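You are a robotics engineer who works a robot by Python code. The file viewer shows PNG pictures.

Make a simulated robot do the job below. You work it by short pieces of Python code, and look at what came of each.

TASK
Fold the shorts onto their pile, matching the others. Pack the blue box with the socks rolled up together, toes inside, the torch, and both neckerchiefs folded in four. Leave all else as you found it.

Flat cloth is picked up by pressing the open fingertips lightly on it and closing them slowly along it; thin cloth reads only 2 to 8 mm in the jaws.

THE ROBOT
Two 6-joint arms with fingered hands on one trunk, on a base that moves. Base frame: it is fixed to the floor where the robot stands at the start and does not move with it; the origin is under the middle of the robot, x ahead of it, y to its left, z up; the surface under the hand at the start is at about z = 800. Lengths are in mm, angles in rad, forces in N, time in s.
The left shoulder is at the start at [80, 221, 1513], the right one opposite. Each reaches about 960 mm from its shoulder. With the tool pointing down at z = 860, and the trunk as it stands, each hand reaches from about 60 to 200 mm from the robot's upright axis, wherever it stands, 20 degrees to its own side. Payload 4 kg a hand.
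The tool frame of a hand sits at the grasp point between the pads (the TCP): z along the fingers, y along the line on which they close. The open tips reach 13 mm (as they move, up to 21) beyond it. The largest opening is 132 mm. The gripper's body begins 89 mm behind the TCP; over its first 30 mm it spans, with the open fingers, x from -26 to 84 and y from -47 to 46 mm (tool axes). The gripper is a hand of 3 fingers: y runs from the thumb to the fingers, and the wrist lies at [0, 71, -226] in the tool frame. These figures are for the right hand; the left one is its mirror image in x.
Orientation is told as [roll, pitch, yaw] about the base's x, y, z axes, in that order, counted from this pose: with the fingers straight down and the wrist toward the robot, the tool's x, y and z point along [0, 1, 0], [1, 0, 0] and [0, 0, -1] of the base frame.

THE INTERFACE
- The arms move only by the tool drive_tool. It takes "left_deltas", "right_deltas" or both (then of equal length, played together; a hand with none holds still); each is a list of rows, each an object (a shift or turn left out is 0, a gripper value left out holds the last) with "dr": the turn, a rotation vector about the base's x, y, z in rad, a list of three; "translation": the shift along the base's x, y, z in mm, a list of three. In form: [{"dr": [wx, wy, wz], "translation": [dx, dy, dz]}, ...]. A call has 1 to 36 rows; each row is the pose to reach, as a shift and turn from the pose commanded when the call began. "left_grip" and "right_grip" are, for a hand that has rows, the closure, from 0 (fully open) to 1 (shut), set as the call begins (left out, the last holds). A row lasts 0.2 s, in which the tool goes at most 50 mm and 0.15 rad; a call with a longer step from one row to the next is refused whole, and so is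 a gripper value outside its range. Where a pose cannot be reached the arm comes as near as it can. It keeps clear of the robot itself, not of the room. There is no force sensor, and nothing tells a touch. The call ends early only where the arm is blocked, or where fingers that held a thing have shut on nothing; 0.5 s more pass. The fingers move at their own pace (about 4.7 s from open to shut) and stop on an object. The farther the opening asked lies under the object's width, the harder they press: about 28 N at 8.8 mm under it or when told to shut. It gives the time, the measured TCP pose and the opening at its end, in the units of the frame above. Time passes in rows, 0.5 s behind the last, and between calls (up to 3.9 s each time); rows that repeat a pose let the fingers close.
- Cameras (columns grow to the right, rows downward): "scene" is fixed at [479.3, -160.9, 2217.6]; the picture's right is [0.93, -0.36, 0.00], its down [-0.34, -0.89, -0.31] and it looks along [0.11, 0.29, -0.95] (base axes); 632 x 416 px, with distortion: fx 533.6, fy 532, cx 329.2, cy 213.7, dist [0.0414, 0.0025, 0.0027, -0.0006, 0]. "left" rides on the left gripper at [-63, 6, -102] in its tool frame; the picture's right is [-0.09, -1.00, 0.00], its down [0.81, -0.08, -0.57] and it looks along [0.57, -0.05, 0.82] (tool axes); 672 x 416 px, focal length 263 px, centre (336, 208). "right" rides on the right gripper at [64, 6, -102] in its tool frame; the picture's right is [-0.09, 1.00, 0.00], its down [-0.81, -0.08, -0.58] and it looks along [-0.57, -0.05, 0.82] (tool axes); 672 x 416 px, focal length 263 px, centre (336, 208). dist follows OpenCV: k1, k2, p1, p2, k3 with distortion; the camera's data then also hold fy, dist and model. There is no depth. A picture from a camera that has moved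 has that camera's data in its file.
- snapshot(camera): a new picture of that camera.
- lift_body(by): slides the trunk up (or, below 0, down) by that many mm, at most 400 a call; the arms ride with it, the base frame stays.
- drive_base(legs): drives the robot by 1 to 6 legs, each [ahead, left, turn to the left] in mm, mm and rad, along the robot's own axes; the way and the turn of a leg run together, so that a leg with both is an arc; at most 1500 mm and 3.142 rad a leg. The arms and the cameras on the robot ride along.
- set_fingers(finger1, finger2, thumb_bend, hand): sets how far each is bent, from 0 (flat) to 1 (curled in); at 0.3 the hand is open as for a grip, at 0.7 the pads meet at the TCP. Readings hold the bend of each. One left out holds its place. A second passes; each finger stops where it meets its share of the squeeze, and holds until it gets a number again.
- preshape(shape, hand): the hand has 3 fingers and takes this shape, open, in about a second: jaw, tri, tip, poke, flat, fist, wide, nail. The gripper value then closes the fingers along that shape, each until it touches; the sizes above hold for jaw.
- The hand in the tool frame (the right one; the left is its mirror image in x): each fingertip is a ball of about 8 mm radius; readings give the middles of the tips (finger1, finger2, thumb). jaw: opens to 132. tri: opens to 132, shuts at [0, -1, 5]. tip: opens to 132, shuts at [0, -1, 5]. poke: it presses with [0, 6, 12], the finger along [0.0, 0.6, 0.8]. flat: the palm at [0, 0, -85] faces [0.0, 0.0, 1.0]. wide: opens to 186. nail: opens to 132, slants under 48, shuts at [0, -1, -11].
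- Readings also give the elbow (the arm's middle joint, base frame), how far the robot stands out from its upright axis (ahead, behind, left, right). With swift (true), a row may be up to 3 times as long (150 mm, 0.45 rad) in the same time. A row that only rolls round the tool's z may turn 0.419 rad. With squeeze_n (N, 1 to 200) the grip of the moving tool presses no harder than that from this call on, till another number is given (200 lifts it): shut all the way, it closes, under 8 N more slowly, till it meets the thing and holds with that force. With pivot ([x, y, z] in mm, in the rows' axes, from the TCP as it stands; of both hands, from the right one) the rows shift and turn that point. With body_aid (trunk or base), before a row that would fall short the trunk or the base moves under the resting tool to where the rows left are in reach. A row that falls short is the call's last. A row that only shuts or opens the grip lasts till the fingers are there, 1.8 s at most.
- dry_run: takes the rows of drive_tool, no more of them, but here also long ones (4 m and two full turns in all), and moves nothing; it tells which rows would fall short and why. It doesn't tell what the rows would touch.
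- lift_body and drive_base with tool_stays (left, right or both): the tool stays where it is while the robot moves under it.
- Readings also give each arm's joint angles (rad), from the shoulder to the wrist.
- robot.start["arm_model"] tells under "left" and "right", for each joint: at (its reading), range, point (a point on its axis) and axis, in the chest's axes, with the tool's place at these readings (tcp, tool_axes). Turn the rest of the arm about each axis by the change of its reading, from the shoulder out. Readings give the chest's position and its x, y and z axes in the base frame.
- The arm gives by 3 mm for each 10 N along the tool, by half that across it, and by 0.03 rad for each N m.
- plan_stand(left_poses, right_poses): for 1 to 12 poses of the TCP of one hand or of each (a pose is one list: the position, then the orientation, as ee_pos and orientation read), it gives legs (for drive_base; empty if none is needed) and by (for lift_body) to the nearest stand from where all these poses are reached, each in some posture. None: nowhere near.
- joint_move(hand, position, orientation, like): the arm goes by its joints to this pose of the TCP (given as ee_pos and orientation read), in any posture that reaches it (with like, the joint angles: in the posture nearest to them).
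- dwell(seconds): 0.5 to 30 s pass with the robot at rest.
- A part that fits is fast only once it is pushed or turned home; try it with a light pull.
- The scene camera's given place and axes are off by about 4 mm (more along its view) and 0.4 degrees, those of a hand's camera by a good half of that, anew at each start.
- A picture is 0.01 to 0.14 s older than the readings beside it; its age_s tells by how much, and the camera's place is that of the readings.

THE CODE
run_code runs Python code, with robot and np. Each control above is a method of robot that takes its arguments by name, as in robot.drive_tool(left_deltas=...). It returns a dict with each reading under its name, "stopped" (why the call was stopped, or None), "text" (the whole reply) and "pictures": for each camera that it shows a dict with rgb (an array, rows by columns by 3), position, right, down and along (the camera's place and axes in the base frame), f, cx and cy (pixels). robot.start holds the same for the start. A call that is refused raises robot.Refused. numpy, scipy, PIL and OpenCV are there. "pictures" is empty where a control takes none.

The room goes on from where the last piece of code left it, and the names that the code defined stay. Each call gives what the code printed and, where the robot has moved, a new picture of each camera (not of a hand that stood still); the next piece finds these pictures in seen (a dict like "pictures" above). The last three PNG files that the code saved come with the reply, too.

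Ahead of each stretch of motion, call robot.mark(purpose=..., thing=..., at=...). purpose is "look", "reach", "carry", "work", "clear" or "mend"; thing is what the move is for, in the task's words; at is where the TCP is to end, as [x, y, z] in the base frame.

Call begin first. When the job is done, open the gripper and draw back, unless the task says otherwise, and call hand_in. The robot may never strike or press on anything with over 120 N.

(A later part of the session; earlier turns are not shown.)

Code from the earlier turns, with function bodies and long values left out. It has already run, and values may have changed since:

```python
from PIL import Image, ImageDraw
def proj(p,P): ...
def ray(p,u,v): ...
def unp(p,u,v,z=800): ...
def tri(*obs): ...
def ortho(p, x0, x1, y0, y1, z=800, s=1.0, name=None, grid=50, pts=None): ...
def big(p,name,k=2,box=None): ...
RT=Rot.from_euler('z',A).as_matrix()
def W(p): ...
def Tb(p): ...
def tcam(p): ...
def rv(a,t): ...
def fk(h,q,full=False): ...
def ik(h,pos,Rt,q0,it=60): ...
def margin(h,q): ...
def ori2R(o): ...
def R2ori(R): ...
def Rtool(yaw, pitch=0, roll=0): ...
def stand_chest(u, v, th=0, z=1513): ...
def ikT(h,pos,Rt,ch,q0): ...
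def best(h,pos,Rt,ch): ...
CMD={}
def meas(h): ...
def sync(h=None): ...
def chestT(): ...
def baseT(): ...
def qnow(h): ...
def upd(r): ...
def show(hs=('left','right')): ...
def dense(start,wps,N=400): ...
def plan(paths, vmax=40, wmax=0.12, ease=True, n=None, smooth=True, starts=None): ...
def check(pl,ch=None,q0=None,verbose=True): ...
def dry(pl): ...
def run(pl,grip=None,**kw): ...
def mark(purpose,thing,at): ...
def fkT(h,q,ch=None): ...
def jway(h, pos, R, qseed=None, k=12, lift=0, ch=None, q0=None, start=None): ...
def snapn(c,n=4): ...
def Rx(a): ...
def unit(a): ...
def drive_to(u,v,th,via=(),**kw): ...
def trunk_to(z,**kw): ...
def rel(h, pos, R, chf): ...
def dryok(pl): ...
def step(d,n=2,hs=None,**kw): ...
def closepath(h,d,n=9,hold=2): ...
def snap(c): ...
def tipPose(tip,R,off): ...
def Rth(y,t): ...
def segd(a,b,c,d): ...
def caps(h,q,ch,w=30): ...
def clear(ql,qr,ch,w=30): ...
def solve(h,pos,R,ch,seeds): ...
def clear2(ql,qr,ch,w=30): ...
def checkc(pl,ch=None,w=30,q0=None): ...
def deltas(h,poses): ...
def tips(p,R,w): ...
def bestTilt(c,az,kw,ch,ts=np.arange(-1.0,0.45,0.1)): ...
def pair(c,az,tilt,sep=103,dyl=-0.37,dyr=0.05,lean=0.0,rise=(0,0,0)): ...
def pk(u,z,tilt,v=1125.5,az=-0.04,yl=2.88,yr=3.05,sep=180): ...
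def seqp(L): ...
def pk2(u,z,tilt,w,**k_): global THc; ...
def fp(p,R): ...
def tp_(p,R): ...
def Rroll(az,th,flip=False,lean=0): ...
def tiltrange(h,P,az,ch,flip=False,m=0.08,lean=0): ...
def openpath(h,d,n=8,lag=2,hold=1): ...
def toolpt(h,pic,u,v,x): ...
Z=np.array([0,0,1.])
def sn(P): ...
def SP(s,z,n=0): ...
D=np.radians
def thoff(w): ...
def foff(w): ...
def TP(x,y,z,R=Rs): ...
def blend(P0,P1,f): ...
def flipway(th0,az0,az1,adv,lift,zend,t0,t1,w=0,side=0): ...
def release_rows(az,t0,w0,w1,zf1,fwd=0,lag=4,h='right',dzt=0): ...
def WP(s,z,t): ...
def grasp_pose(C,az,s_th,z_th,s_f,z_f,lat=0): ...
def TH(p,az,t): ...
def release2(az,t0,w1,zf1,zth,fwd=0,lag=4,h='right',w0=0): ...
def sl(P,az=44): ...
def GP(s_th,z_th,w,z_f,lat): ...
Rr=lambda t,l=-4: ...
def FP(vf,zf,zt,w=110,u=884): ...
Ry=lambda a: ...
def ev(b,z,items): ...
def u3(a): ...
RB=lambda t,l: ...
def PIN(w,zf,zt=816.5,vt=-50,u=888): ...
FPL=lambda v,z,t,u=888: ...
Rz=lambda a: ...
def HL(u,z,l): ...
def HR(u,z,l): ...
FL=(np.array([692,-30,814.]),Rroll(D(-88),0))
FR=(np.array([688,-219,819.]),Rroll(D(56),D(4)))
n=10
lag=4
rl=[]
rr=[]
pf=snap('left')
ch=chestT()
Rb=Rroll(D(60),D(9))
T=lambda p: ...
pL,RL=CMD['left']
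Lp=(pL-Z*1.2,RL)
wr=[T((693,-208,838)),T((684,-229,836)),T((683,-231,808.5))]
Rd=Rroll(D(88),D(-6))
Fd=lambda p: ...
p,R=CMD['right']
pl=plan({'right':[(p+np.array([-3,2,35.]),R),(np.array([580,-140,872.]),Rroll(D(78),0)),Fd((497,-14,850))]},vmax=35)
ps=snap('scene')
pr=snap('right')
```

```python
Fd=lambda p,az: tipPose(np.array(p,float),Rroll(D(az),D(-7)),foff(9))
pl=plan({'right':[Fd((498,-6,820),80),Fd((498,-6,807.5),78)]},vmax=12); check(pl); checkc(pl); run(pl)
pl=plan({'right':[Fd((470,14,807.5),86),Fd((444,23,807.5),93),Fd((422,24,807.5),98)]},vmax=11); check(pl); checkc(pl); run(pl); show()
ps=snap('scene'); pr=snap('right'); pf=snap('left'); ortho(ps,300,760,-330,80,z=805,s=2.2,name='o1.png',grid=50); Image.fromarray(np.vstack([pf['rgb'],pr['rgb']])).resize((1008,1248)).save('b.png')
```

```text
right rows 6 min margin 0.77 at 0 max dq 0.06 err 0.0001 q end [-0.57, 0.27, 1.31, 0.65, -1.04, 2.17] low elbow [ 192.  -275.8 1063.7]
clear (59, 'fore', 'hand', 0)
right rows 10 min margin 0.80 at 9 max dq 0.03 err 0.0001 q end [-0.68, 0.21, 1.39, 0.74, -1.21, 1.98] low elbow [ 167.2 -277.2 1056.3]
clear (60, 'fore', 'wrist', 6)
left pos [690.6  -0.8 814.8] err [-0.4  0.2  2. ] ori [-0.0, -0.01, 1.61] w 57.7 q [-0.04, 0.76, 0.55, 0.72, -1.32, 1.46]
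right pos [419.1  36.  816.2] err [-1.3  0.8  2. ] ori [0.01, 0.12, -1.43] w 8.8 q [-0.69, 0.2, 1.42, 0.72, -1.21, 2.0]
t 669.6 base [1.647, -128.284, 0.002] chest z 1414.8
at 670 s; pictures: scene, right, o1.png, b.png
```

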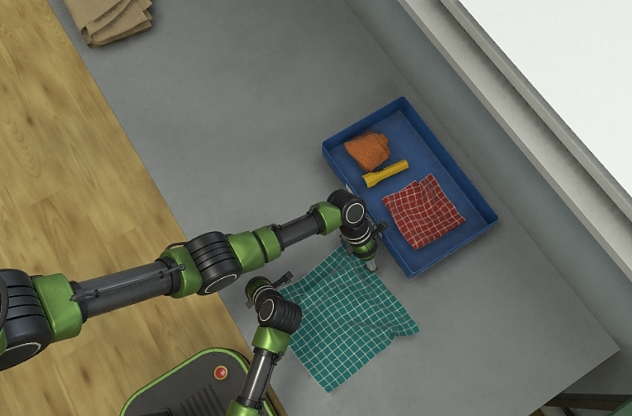

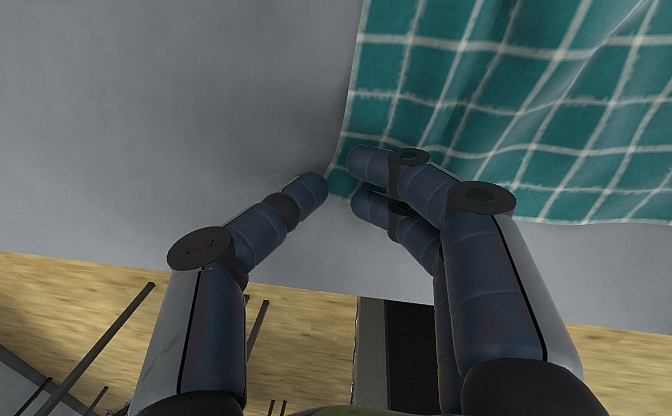

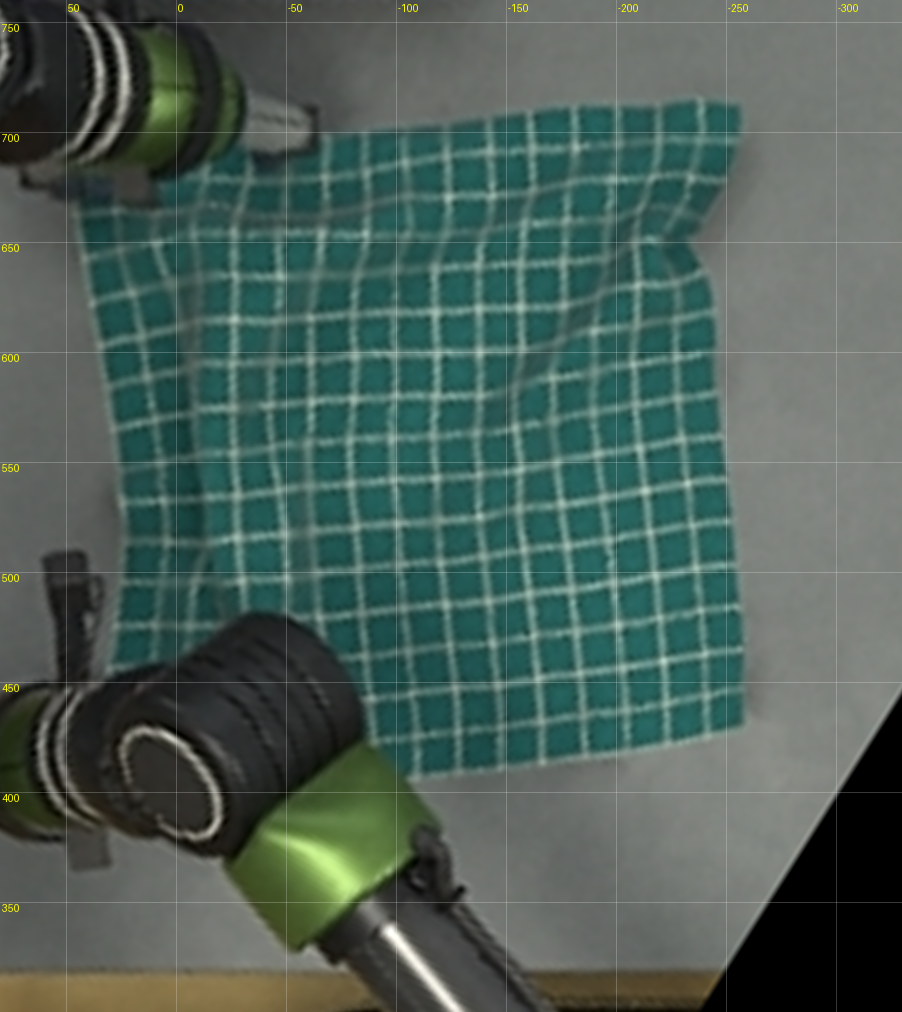

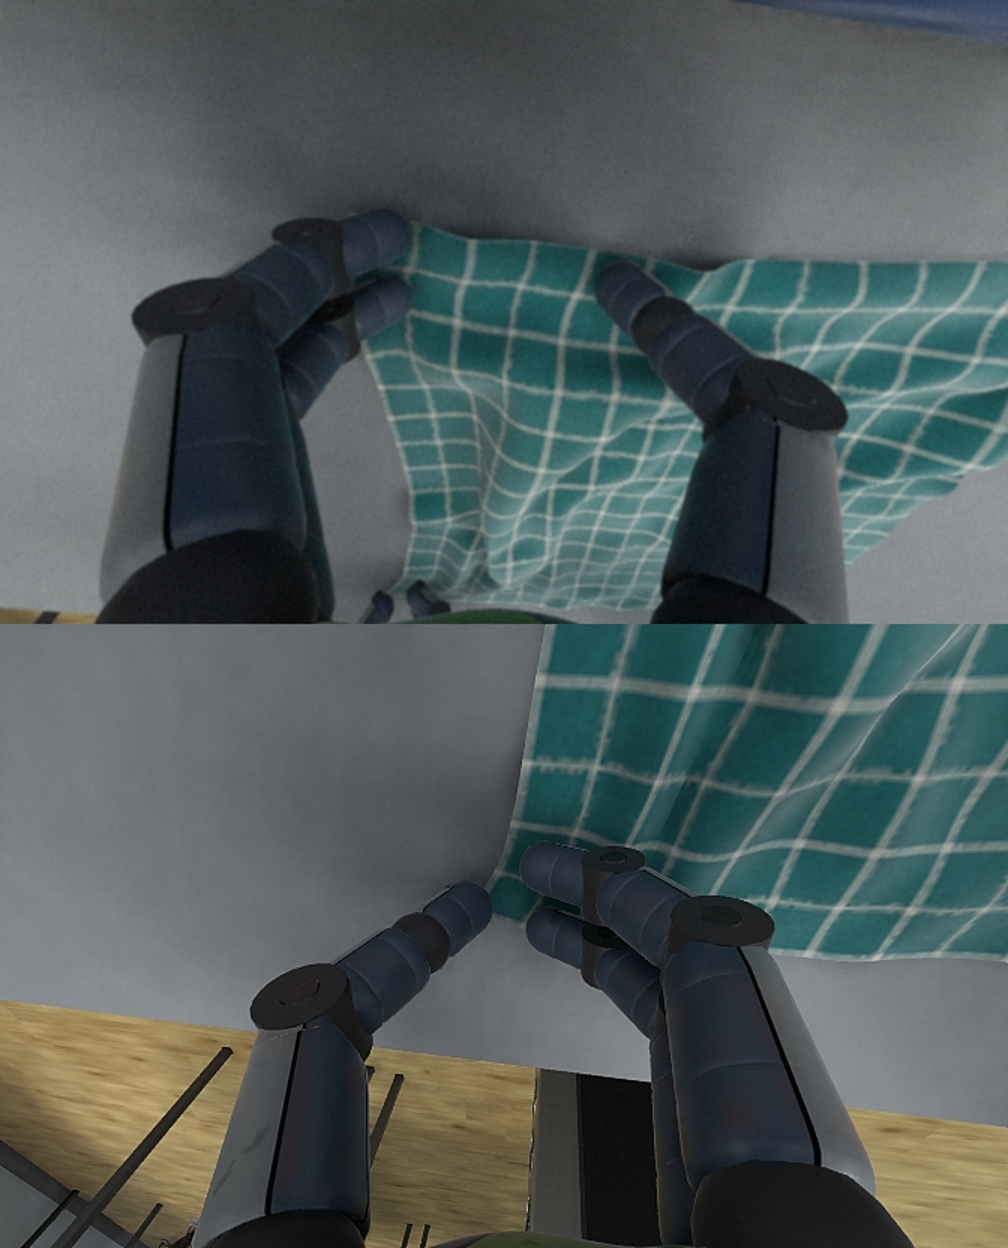

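```python
pL,RL=CMD['left']; pR,RR=CMD['right']
RLm,RRm=Rroll(D(-84),0),Rroll(D(94),0)
wl=[(pL+np.array([-4,3,40.]),RL),(np.array([645,55,880.]),Rroll(D(-86),0)),(np.array([520,40,880.]),RLm),(np.array([430,-106,865.]),RLm)]
wr=[(pR+np.array([0,-4,40.]),RR),(np.array([450,-150,880.]),RRm),(np.array([575,-190,880.]),RRm),(np.array([682,-104,865.]),RRm)]
pl=plan({'left':wl,'right':wr},vmax=36); check(pl); checkc(pl)
ok=dryok(pl)
print(ev((1.6,-128.3,0),1415,[('left',(428,-109,812),RLm),('right',(683,-104,812),RRm),('left',(428,-109,990),RLm),('right',(683,-104,990),RRm)]))
```

```text
left rows 17 min margin 0.27 at 10 max dq 0.21 err 0.0001 q end [-0.35, -0.03, 1.86, 0.62, -1.49, 2.09] low elbow [ 102.9   84.  1039.1]
right rows 17 min margin 0.34 at 8 max dq 0.17 err 0.0001 q end [-0.28, 0.85, 0.51, 0.72, -1.28, 1.6] low elbow [ 133.1 -329.3 1043. ]
clear (49, 'fore', 'wrist', 1)
[0.65, -9, 0.22, 0.38]
at 670 s; pictures: scene
```

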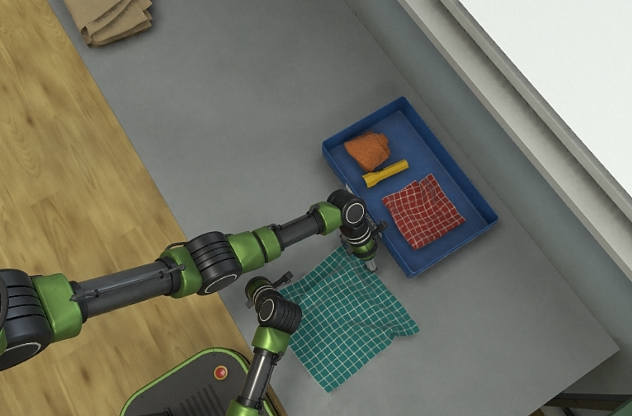

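```python
def PAIR(c,z,rot,tilt,half=127.5,l=0):
    a=u3(5+rot); dz=95+rot   # line of hands, and fingers->thumb azimuth of the right hand
    c=np.r_[c,z]
    return {'left':(c-a*half,Rroll(D(dz-180),D(tilt),lean=D(l))),'right':(c+a*half,Rroll(D(dz),D(-tilt),lean=D(-l)))}
for b,zc in [((1.6,-128.3,0),1380),((1.6,-128.3,0),1365),((30,-128.3,0),1400)]:
    print(b,zc,[ev(b,zc,[(h,)+tuple(P) for h,P in PAIR(*a).items()]) for a in [((555,-106),812,0,0),((555,-106),900,0,0,127.5,4),((590,20),965,-30,8,127.5,6),((580,0),900,-30,20),((530,-85),820,-30,25)]])
```

```text
(1.6, -128.3, 0) 1380 [[0.57, 0.37], [0.41, 0.52], [-0.3, 0.65], [-0.13, 0.89], [0.19, 0.95]]
(1.6, -128.3, 0) 1365 [[0.53, 0.52], [0.37, 0.49], [-0.33, 0.64], [-0.17, 0.86], [0.15, 0.93]]
(30, -128.3, 0) 1400 [[0.63, 0.61], [0.47, 0.52], [-0.27, 0.63], [-0.08, 0.89], [0.26, 0.97]]
at 670 s; pictures: none, as the robot has not moved
```

```python
ch=stand_chest(1.6,-128.3,0,1370)
for a in [((555,-106),812,0,0),((555,-95),900,0,0,127.5,4),((560,-20),948,0,0,127.5,10),((560,-15),935,0,8,127.5,10),((560,-80),900,0,16,127.5,6),((560,-165),822,0,20,127.5,2),((560,-175),822,0,0,127.5,2)]:
    P=PAIR(*a); r_={h:best(h,*P[h],ch) for h in P}
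    print(a,[round(r_[h][0],2) for h in P], clear2(r_['left'][1],r_['right'][1],ch,30) if all(r_[h][1] is not None for h in P) else None)
```

```text
((555, -106), 812, 0, 0) [0.55, 0.48] (94, 'wrist', 'fore')
((555, -95), 900, 0, 0, 127.5, 4) [0.37, 0.52] (61, 'hand', 'fore')
((560, -20), 948, 0, 0, 127.5, 10) [0.22, 0.59] (71, 'hand', 'fore')
((560, -15), 935, 0, 8, 127.5, 10) [0.19, 0.66] (74, 'hand', 'fore')
((560, -80), 900, 0, 16, 127.5, 6) [0.24, 0.59] (58, 'hand', 'fore')
((560, -165), 822, 0, 20, 127.5, 2) [0.45, 0.56] (27, 'wrist', 'fore')
((560, -175), 822, 0, 0, 127.5, 2) [0.64, 0.58] (62, 'wrist', 'fore')
at 670 s; pictures: none, as the robot has not moved
```

```python
wl=[(pL+np.array([-4,3,40.]),RL),(np.array([645,55,895.]),Rroll(D(-86),0)),(np.array([520,40,905.]),RLm),(np.array([430,-106,905.]),RLm)]
wr=[(pR+np.array([0,-4,40.]),RR),(np.array([450,-150,895.]),RRm),(np.array([575,-190,905.]),RRm),(np.array([682,-104,905.]),RRm)]
pl=plan({'left':wl,'right':wr},vmax=36); check(pl); checkc(pl)
mark('reach','teal neckerchief (middle line)',[428,-109,812]); run(pl,grip={'left':1-86/132,'right':1-86/132}); trunk_to(1370); ps=snap('scene'); sync(); show()
pf=snap('left'); pr=snap('right'); ortho(pf,380,540,-270,60,z=804,s=3,name='o1.png',grid=20); ortho(pr,600,760,-270,60,z=804,s=3,name='o2.png',grid=20)
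```

```text
left rows 17 min margin 0.22 at 10 max dq 0.21 err 0.0001 q end [-0.35, -0.01, 1.95, 0.61, -1.59, 2.16] low elbow [ 110.6   81.5 1039.8]
right rows 17 min margin 0.29 at 9 max dq 0.15 err 0.0001 q end [-0.28, 0.79, 0.75, 0.69, -1.41, 1.71] low elbow [ 135.4 -328.2 1043.4]
clear (49, 'fore', 'wrist', 1)
left pos [ 428.2 -106.4  861.2] err [0. 0. 0.] ori [0.0, -0.0, 1.67] w 86.1 q [-0.36, -0.02, 1.98, 0.61, -1.59, 2.16]
right pos [ 679.9 -103.8  861.1] err [0. 0. 0.] ori [0.0, 0.0, -1.5] w 86.1 q [-0.28, 0.76, 0.82, 0.69, -1.44, 1.74]
t 674.8 base [1.647, -128.284, 0.002] chest z 1370.0
at 675 s; pictures: scene, right, left, o1.png, o2.png
```

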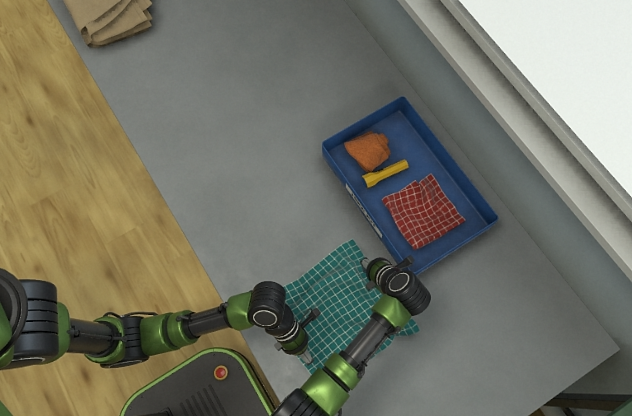

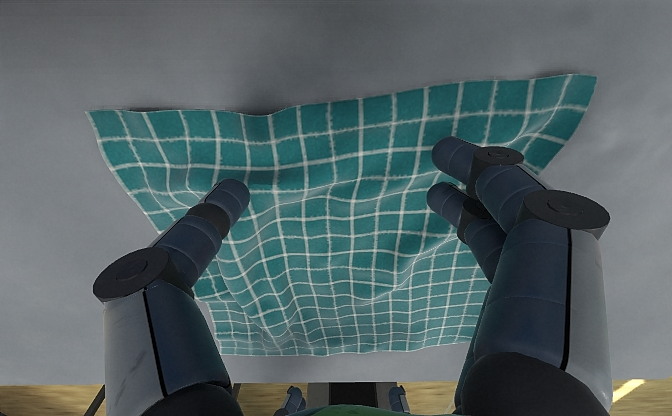

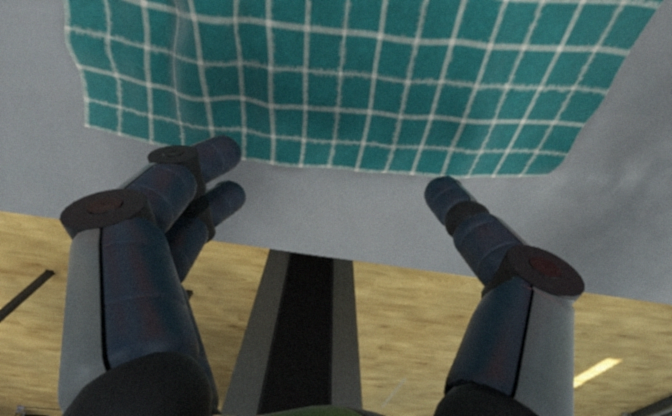

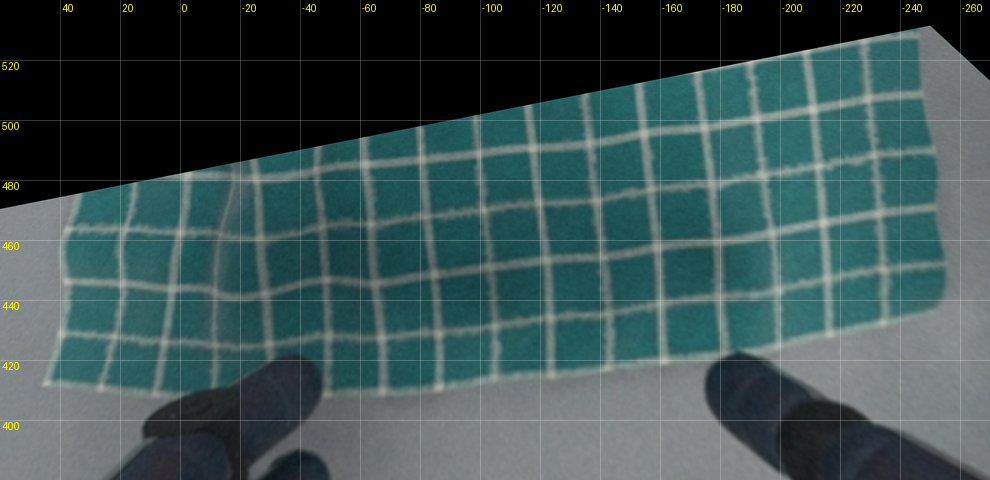

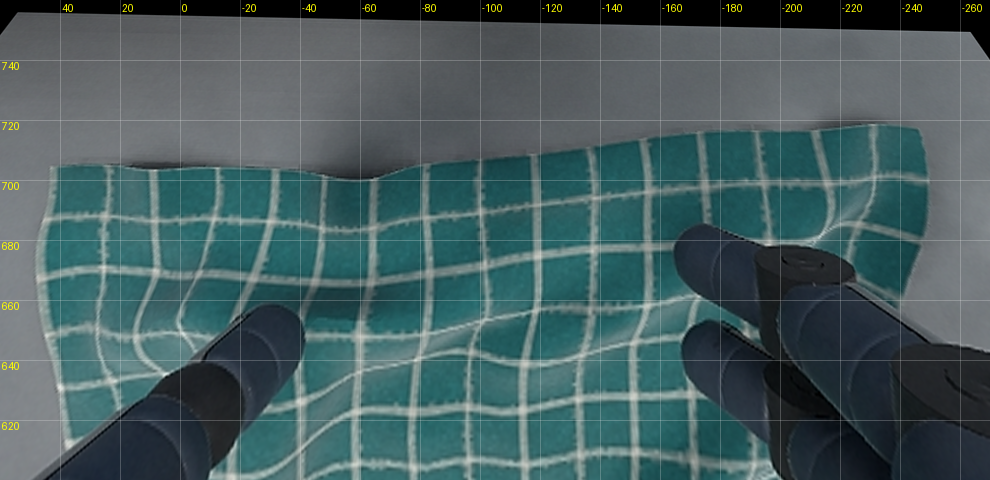

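```python
RLm,RRm=Rroll(D(-85),0),Rroll(D(95),0)
GL=np.array([432.5,-104.5,812.5]); GR=np.array([688,-100.5,812.5])
pl=plan({'left':[(GL+Z*8,RLm)],'right':[(GR+Z*8,RRm)]},vmax=18)
for dz in (3,0): pl['left'].append((GL+Z*dz,RLm)); pl['right'].append((GR+Z*dz,RRm))
check(pl); checkc(pl)
if dryok(pl):
    run(pl); show()
    run({'left':closepath('left',Z*0.5,n=3,hold=1),'right':closepath('right',Z*0.5,n=3,hold=1)},grip={'left':1,'right':1}); show()
ps=snap('scene'); pf=snap('left'); pr=snap('right'); ortho(ps,300,760,-330,80,z=805,s=2.2,name='o1.png',grid=50); Image.fromarray(np.vstack([pf['rgb'],pr['rgb']])).resize((1008,1248)).save('b.png')
```

```text
left rows 6 min margin 0.43 at 0 max dq 0.04 err 0.0001 q end [-0.35, -0.02, 1.83, 0.63, -1.49, 2.06] low elbow [105.4  82.2 994.5]
right rows 6 min margin 0.18 at 5 max dq 0.15 err 0.0060 q end [-0.28, 0.99, 0.21, 0.76, -1.17, 1.47] low elbow [ 359.7 -268.4 1134.5]
clear (95, 'hand', 'fore', 0)
left pos [ 432.5 -103.9  814.2] err [-0.   0.6  1.7] ori [-0.01, -0.0, 1.66] w 85.8 q [-0.35, -0.04, 1.85, 0.62, -1.48, 2.07]
right pos [689.4 -99.7 814.1] err [1.4 0.8 1.6] ori [0.0, -0.01, -1.48] w 85.9 q [-0.29, 0.92, 0.37, 0.73, -1.22, 1.53]
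t 676.6 base [1.647, -128.284, 0.002] chest z 1370.2
left pos [ 432.7 -104.   814.9] err [0.2 0.5 1.9] ori [-0.01, 0.0, 1.66] w 0.1 q [-0.35, -0.04, 1.86, 0.62, -1.48, 2.06]
right pos [690.8 -99.5 814.8] err [2.8 1.  1.8] ori [0.0, 0.0, -1.48] w 0.0 q [-0.28, 0.94, 0.33, 0.74, -1.22, 1.52]
t 681.7 base [1.647, -128.284, 0.002] chest z 1370.0
at 682 s; pictures: scene, right, left, o1.png, b.png
```

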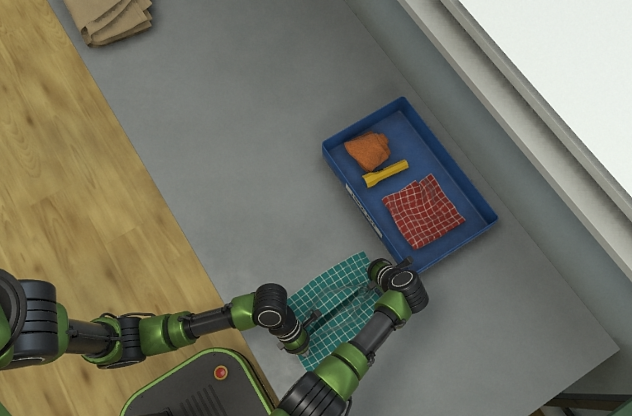

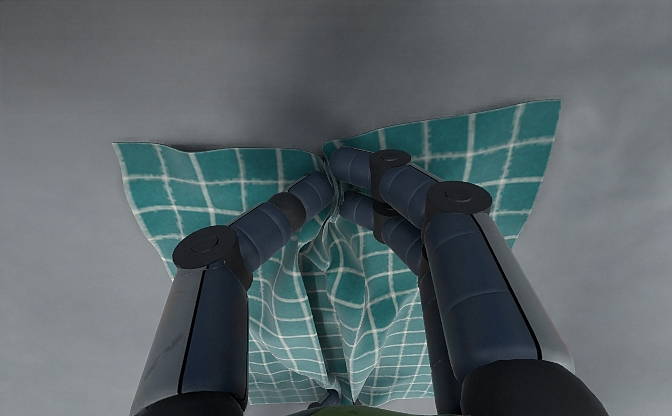

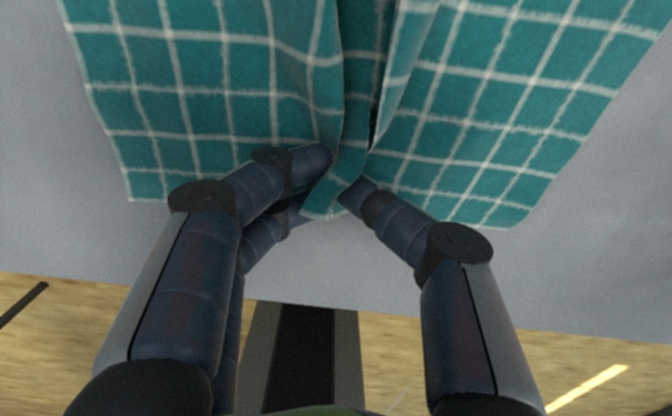

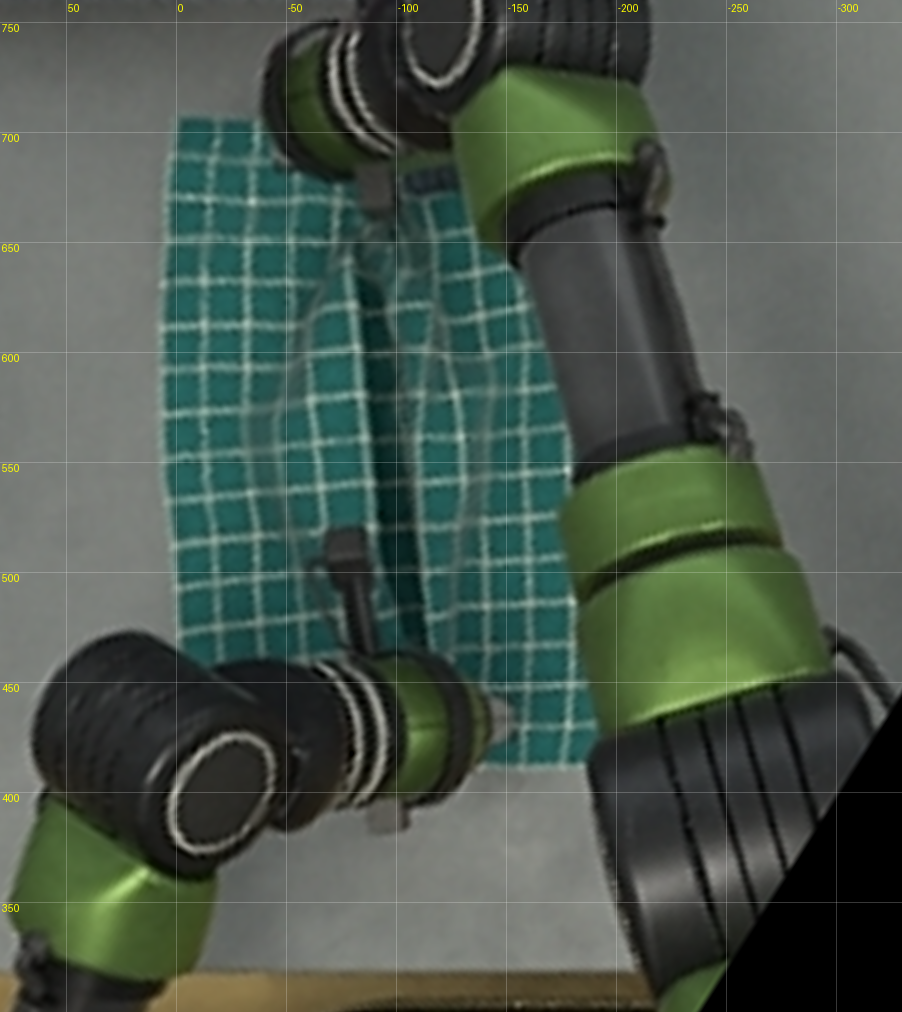

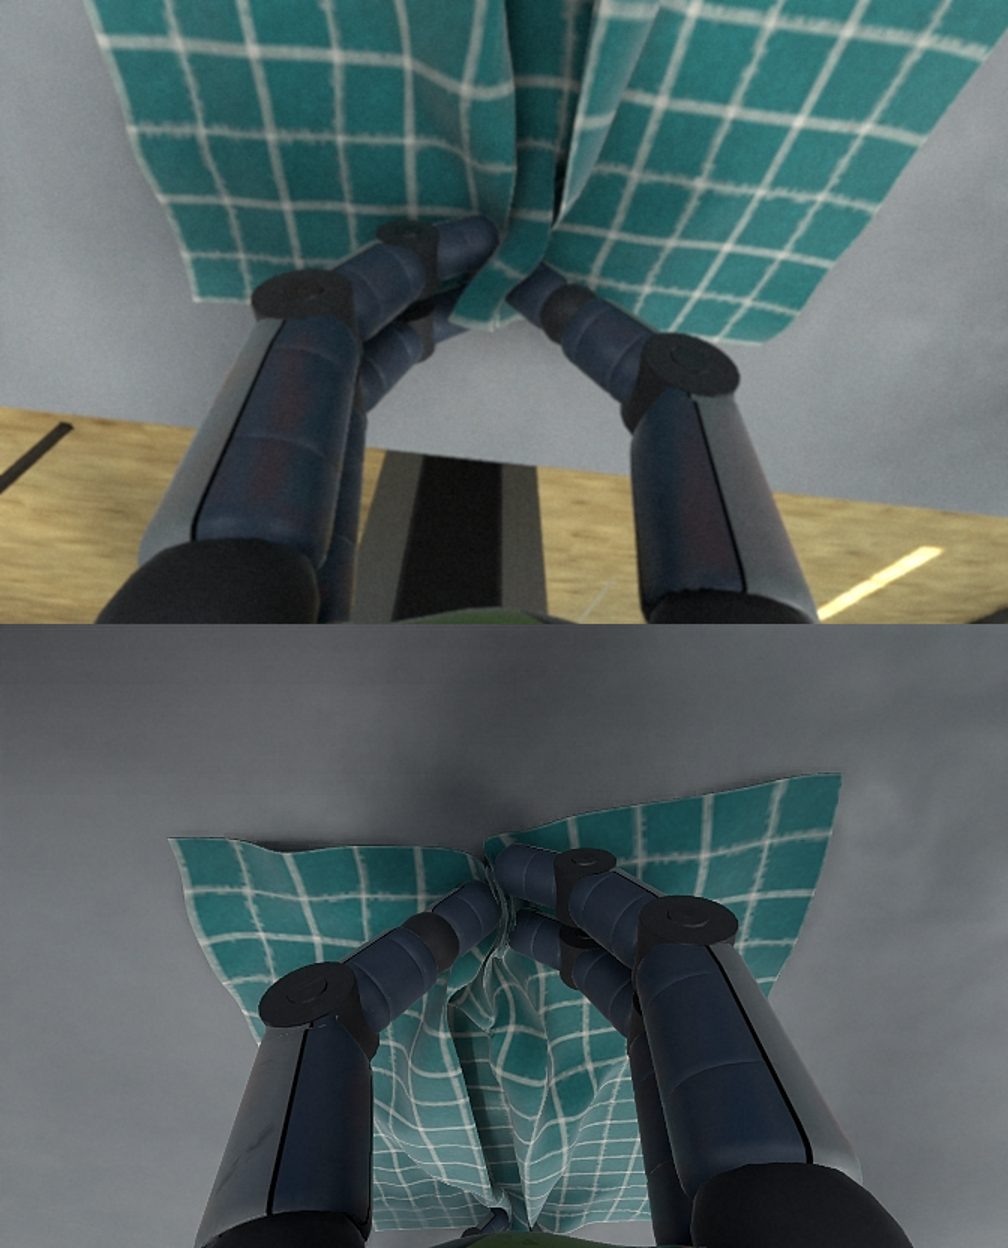

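```python
ps=snap('scene'); pl_=snap('left'); pr_=snap('right')
show()
ortho(ps,330,1100,-350,350,z=803,s=1.2,name='o.png',grid=50)
big(pl_,'l.png',1.5); big(pr_,'r.png',1.5)
```

```text
left pos [ 432.7 -104.   814.9] err [0.2 0.5 1.9] ori [-0.01, 0.0, 1.66] w 0.1 q [-0.35, -0.04, 1.86, 0.62, -1.48, 2.06]
right pos [690.8 -99.5 814.8] err [2.8 1.  1.8] ori [0.0, 0.0, -1.48] w 0.0 q [-0.28, 0.94, 0.33, 0.74, -1.22, 1.52]
t 681.7 base [1.647, -128.284, 0.002] chest z 1370.0
at 682 s; pictures: o.png, l.png, r.png
```

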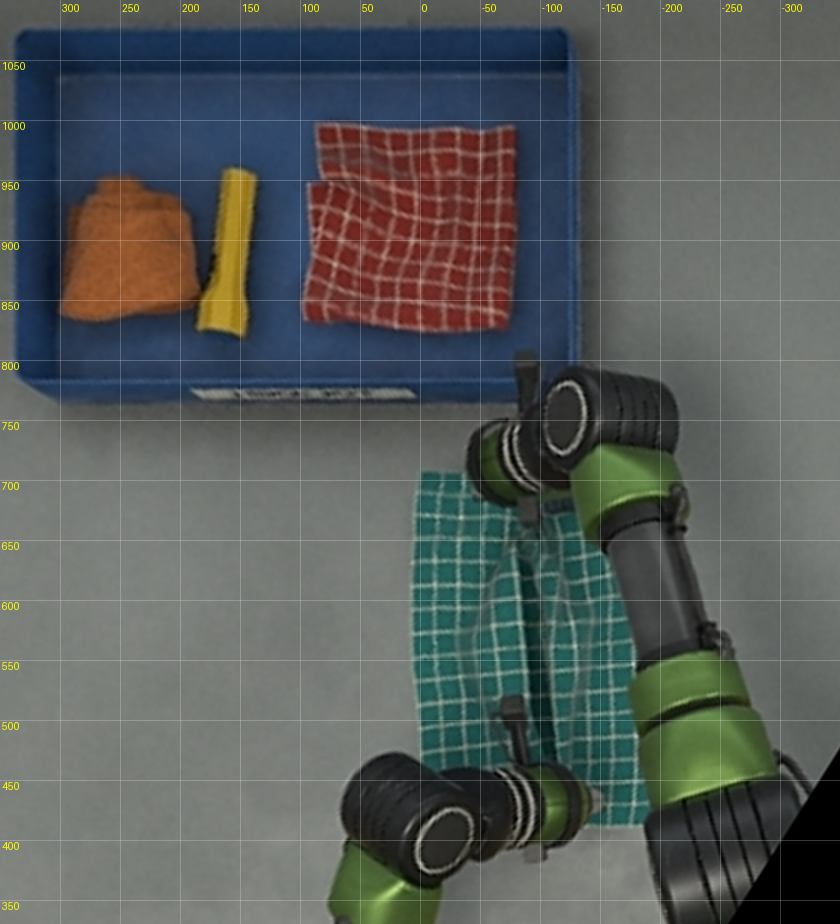

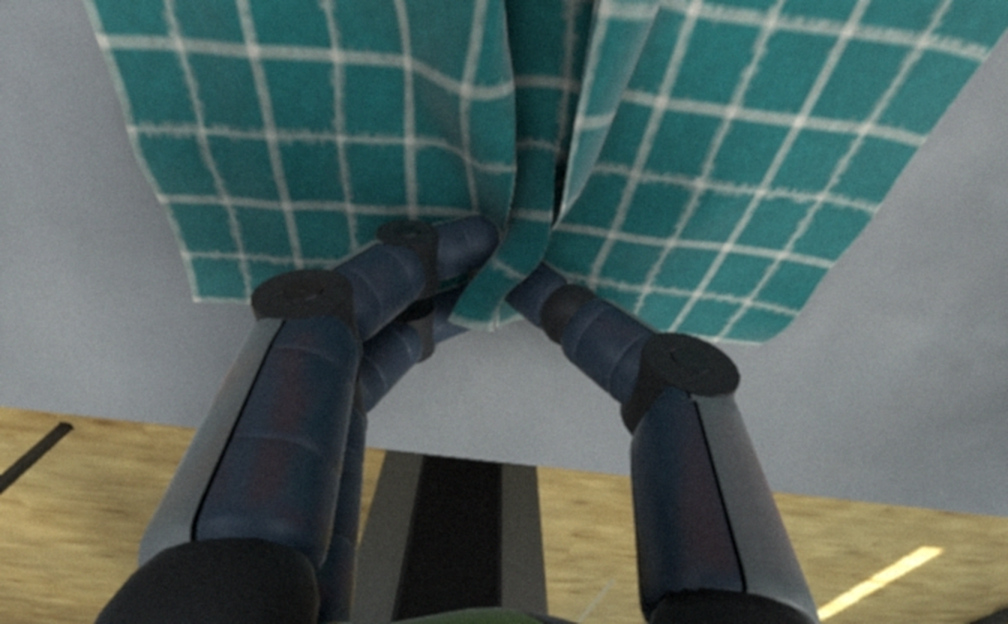

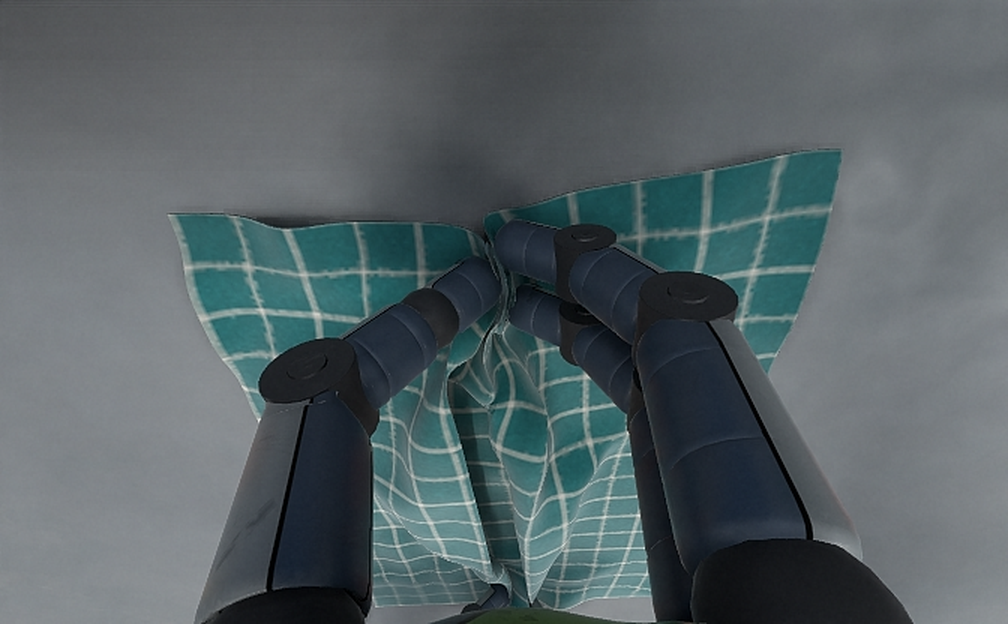

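```python
W=[PAIR((555,-95),900,0,0,127.5,4),PAIR((560,-20),948,0,0,127.5,10)]
print(CMD['left'][0],CMD['right'][0],W[0]['left'][0],W[0]['right'][0])
pl=plan({h:[w[h] for w in W] for h in('left','right')},vmax=18,wmax=0.08)
check(pl); checkc(pl)
mark('work','teal neckerchief: fold in half',W[-1]['right'][0])
r=run(pl); show()
ps=snap('scene'); pl_=snap('left'); pr_=snap('right')
ortho(ps,330,1100,-350,350,z=850,s=1.2,name='o.png',grid=50)
big(pl_,'l.png',1.5); big(pr_,'r.png',1.5)
```

```text
[ 432.5 -104.5  813. ] [ 688.  -100.5  813. ] [ 428.  -106.1  900. ] [682.  -83.9 900. ]
left rows 12 min margin 0.22 at 11 max dq 0.05 err 0.0002 q end [-0.18, -0.05, 2.27, 0.64, -1.79, 2.06] low elbow [ 97.   88.6 994. ]
right rows 12 min margin 0.33 at 0 max dq 0.21 err 0.0002 q end [-0.43, 0.79, 0.99, 0.61, -1.39, 1.86] low elbow [ 342.  -256.9 1119.7]
clear (57, 'hand', 'fore', 6)
Traceback (most recent call last):
  File "code235", line 5, in <module>
    mark('work','teal neckerchief: fold in half',W[-1]['right'][0])
    ~~~~^^^^^^^^^^^^^^^^^^^^^^^^^^^^^^^^^^^^^^^^^^^^^^^^^^^^^^^^^^^
  File "code5", line 71, in mark
    def mark(purpose,thing,at): robot.mark(purpose=purpose,thing=thing,at=[float(round(x)) for x in W(at)])
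                                                                                                    ~^^^^
TypeError: 'list' object is not callable
at 682 s; pictures: none, as the robot has not moved
```

```python
WP=W
def W(p): return RT@np.asarray(p,float)      # table -> base
print(W(Tb([100,50,3])))
pl=plan({h:[w[h] for w in WP] for h in('left','right')},vmax=18,wmax=0.08)
check(pl); checkc(pl)
mark('work','teal neckerchief: fold in half',WP[-1]['right'][0])
r=run(pl); show()
ps=snap('scene'); pl_=snap('left'); pr_=snap('right')
ortho(ps,330,1100,-350,350,z=850,s=1.2,name='o.png',grid=50)
big(pl_,'l.png',1.5); big(pr_,'r.png',1.5)
```

```text
[100.  50.   3.]
left rows 12 min margin 0.22 at 11 max dq 0.05 err 0.0002 q end [-0.18, -0.05, 2.27, 0.64, -1.79, 2.06] low elbow [ 97.   88.6 994. ]
right rows 12 min margin 0.33 at 0 max dq 0.21 err 0.0002 q end [-0.43, 0.79, 0.99, 0.61, -1.39, 1.86] low elbow [ 342.  -256.9 1119.7]
clear (57, 'hand', 'fore', 6)
left pos [433.3 -30.1 948.1] err [0.3 1.  0.1] ori [-0.17, 0.01, 1.66] w 0.0 q [-0.18, -0.06, 2.28, 0.65, -1.79, 2.06]
right pos [688.   -8.5 947.8] err [ 1.   0.4 -0.2] ori [0.17, -0.0, -1.48] w 0.0 q [-0.44, 0.78, 1.02, 0.6, -1.41, 1.88]
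t 684.5 base [1.647, -128.284, 0.002] chest z 1370.0
at 685 s; pictures: scene, right, left, o.png, l.png, r.png
```

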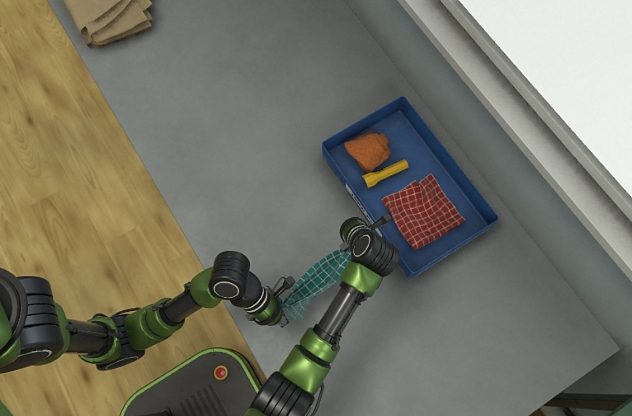

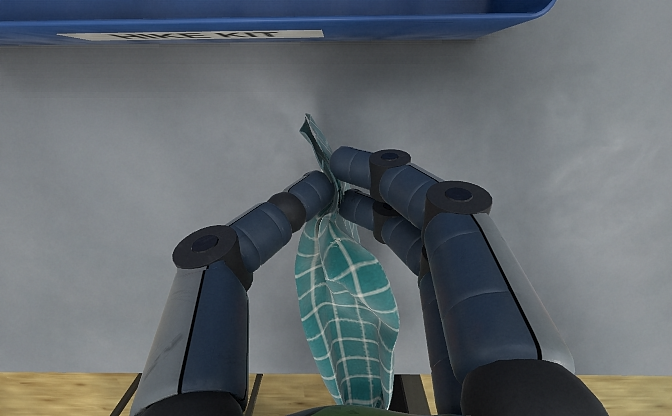

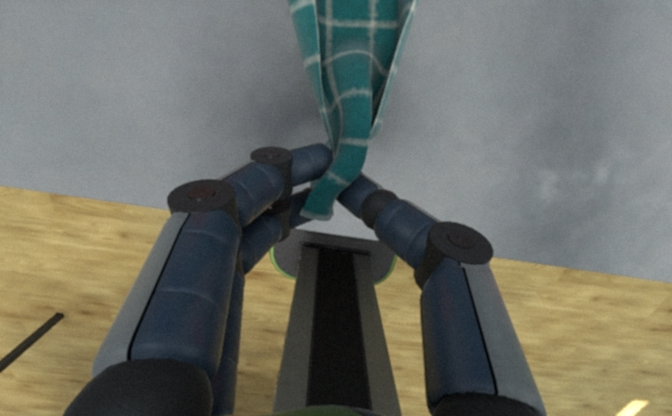

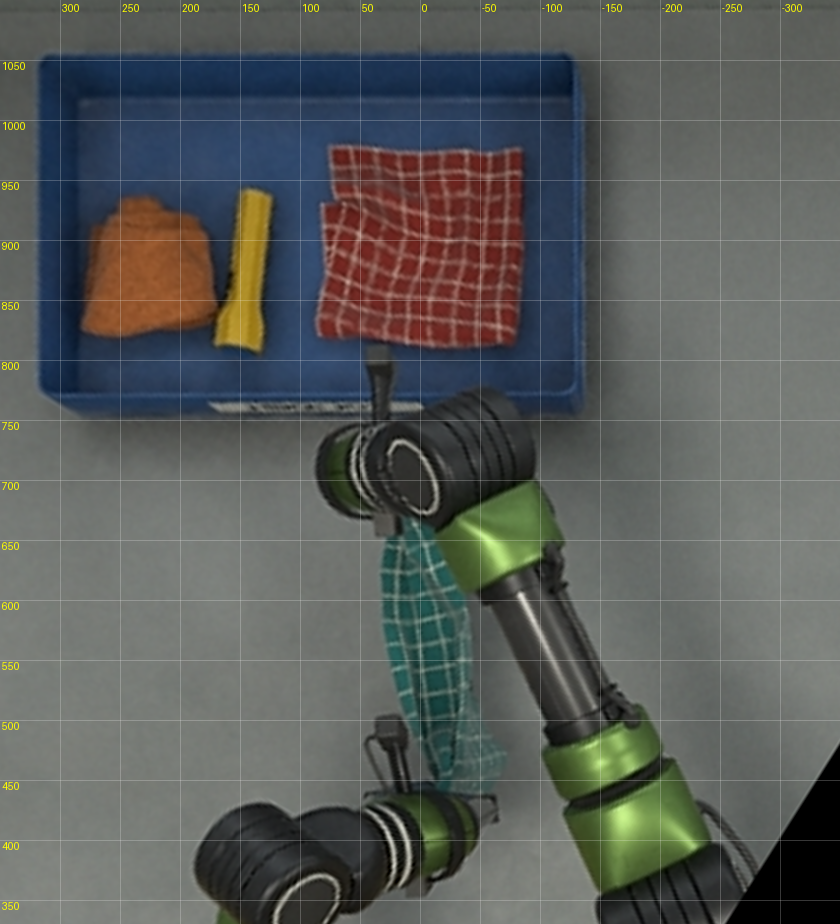

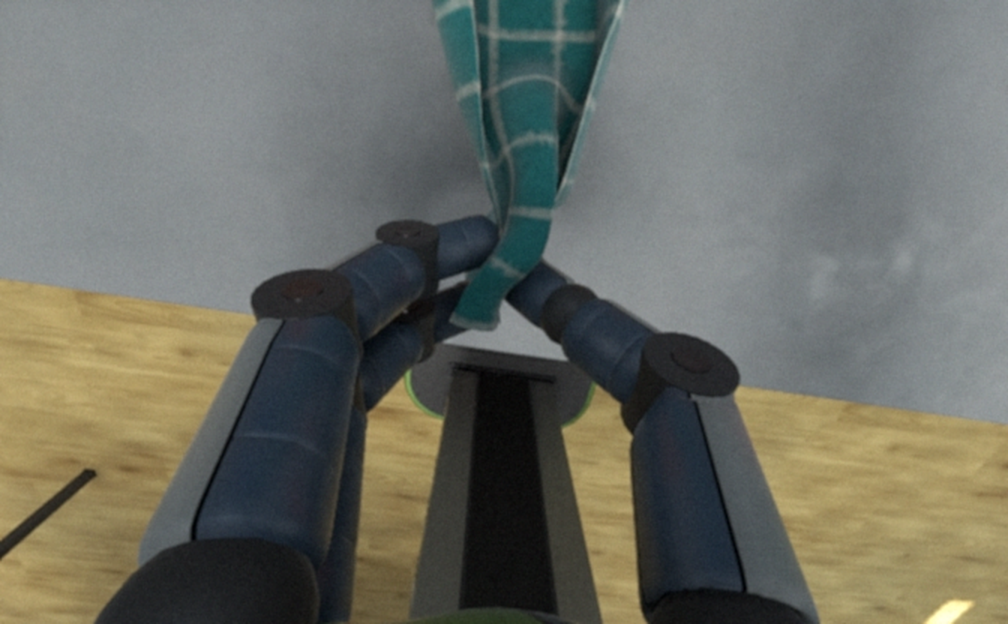

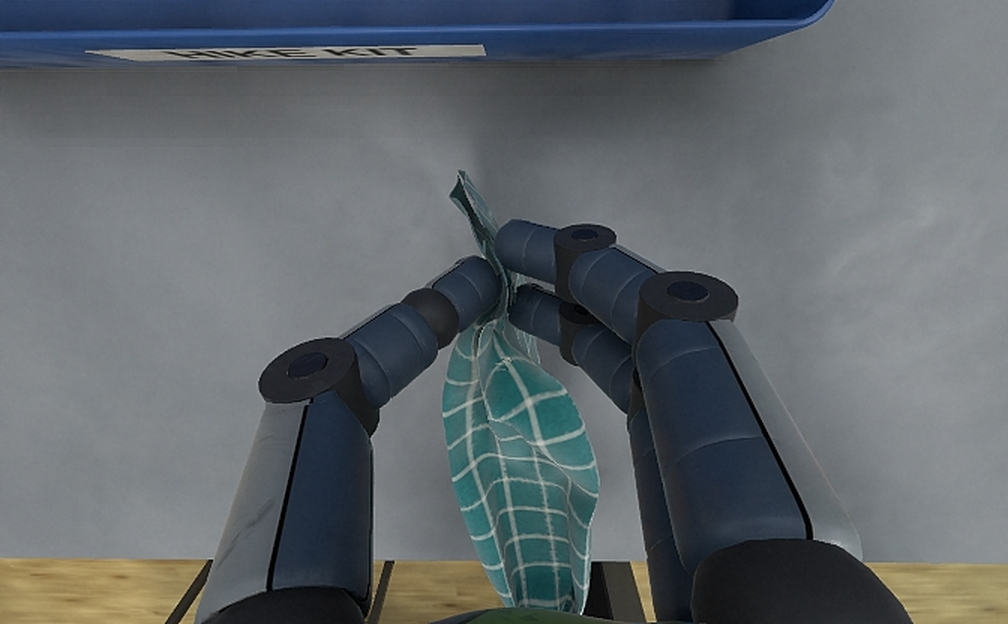

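```python
big(ps,'s.png',9,(255,225,375,335)); big(pr_,'r.png',4,(250,100,440,416)); big(pl_,'l.png',4.5,(250,0,450,235))
```

```text
at 685 s; pictures: s.png, r.png, l.png
```

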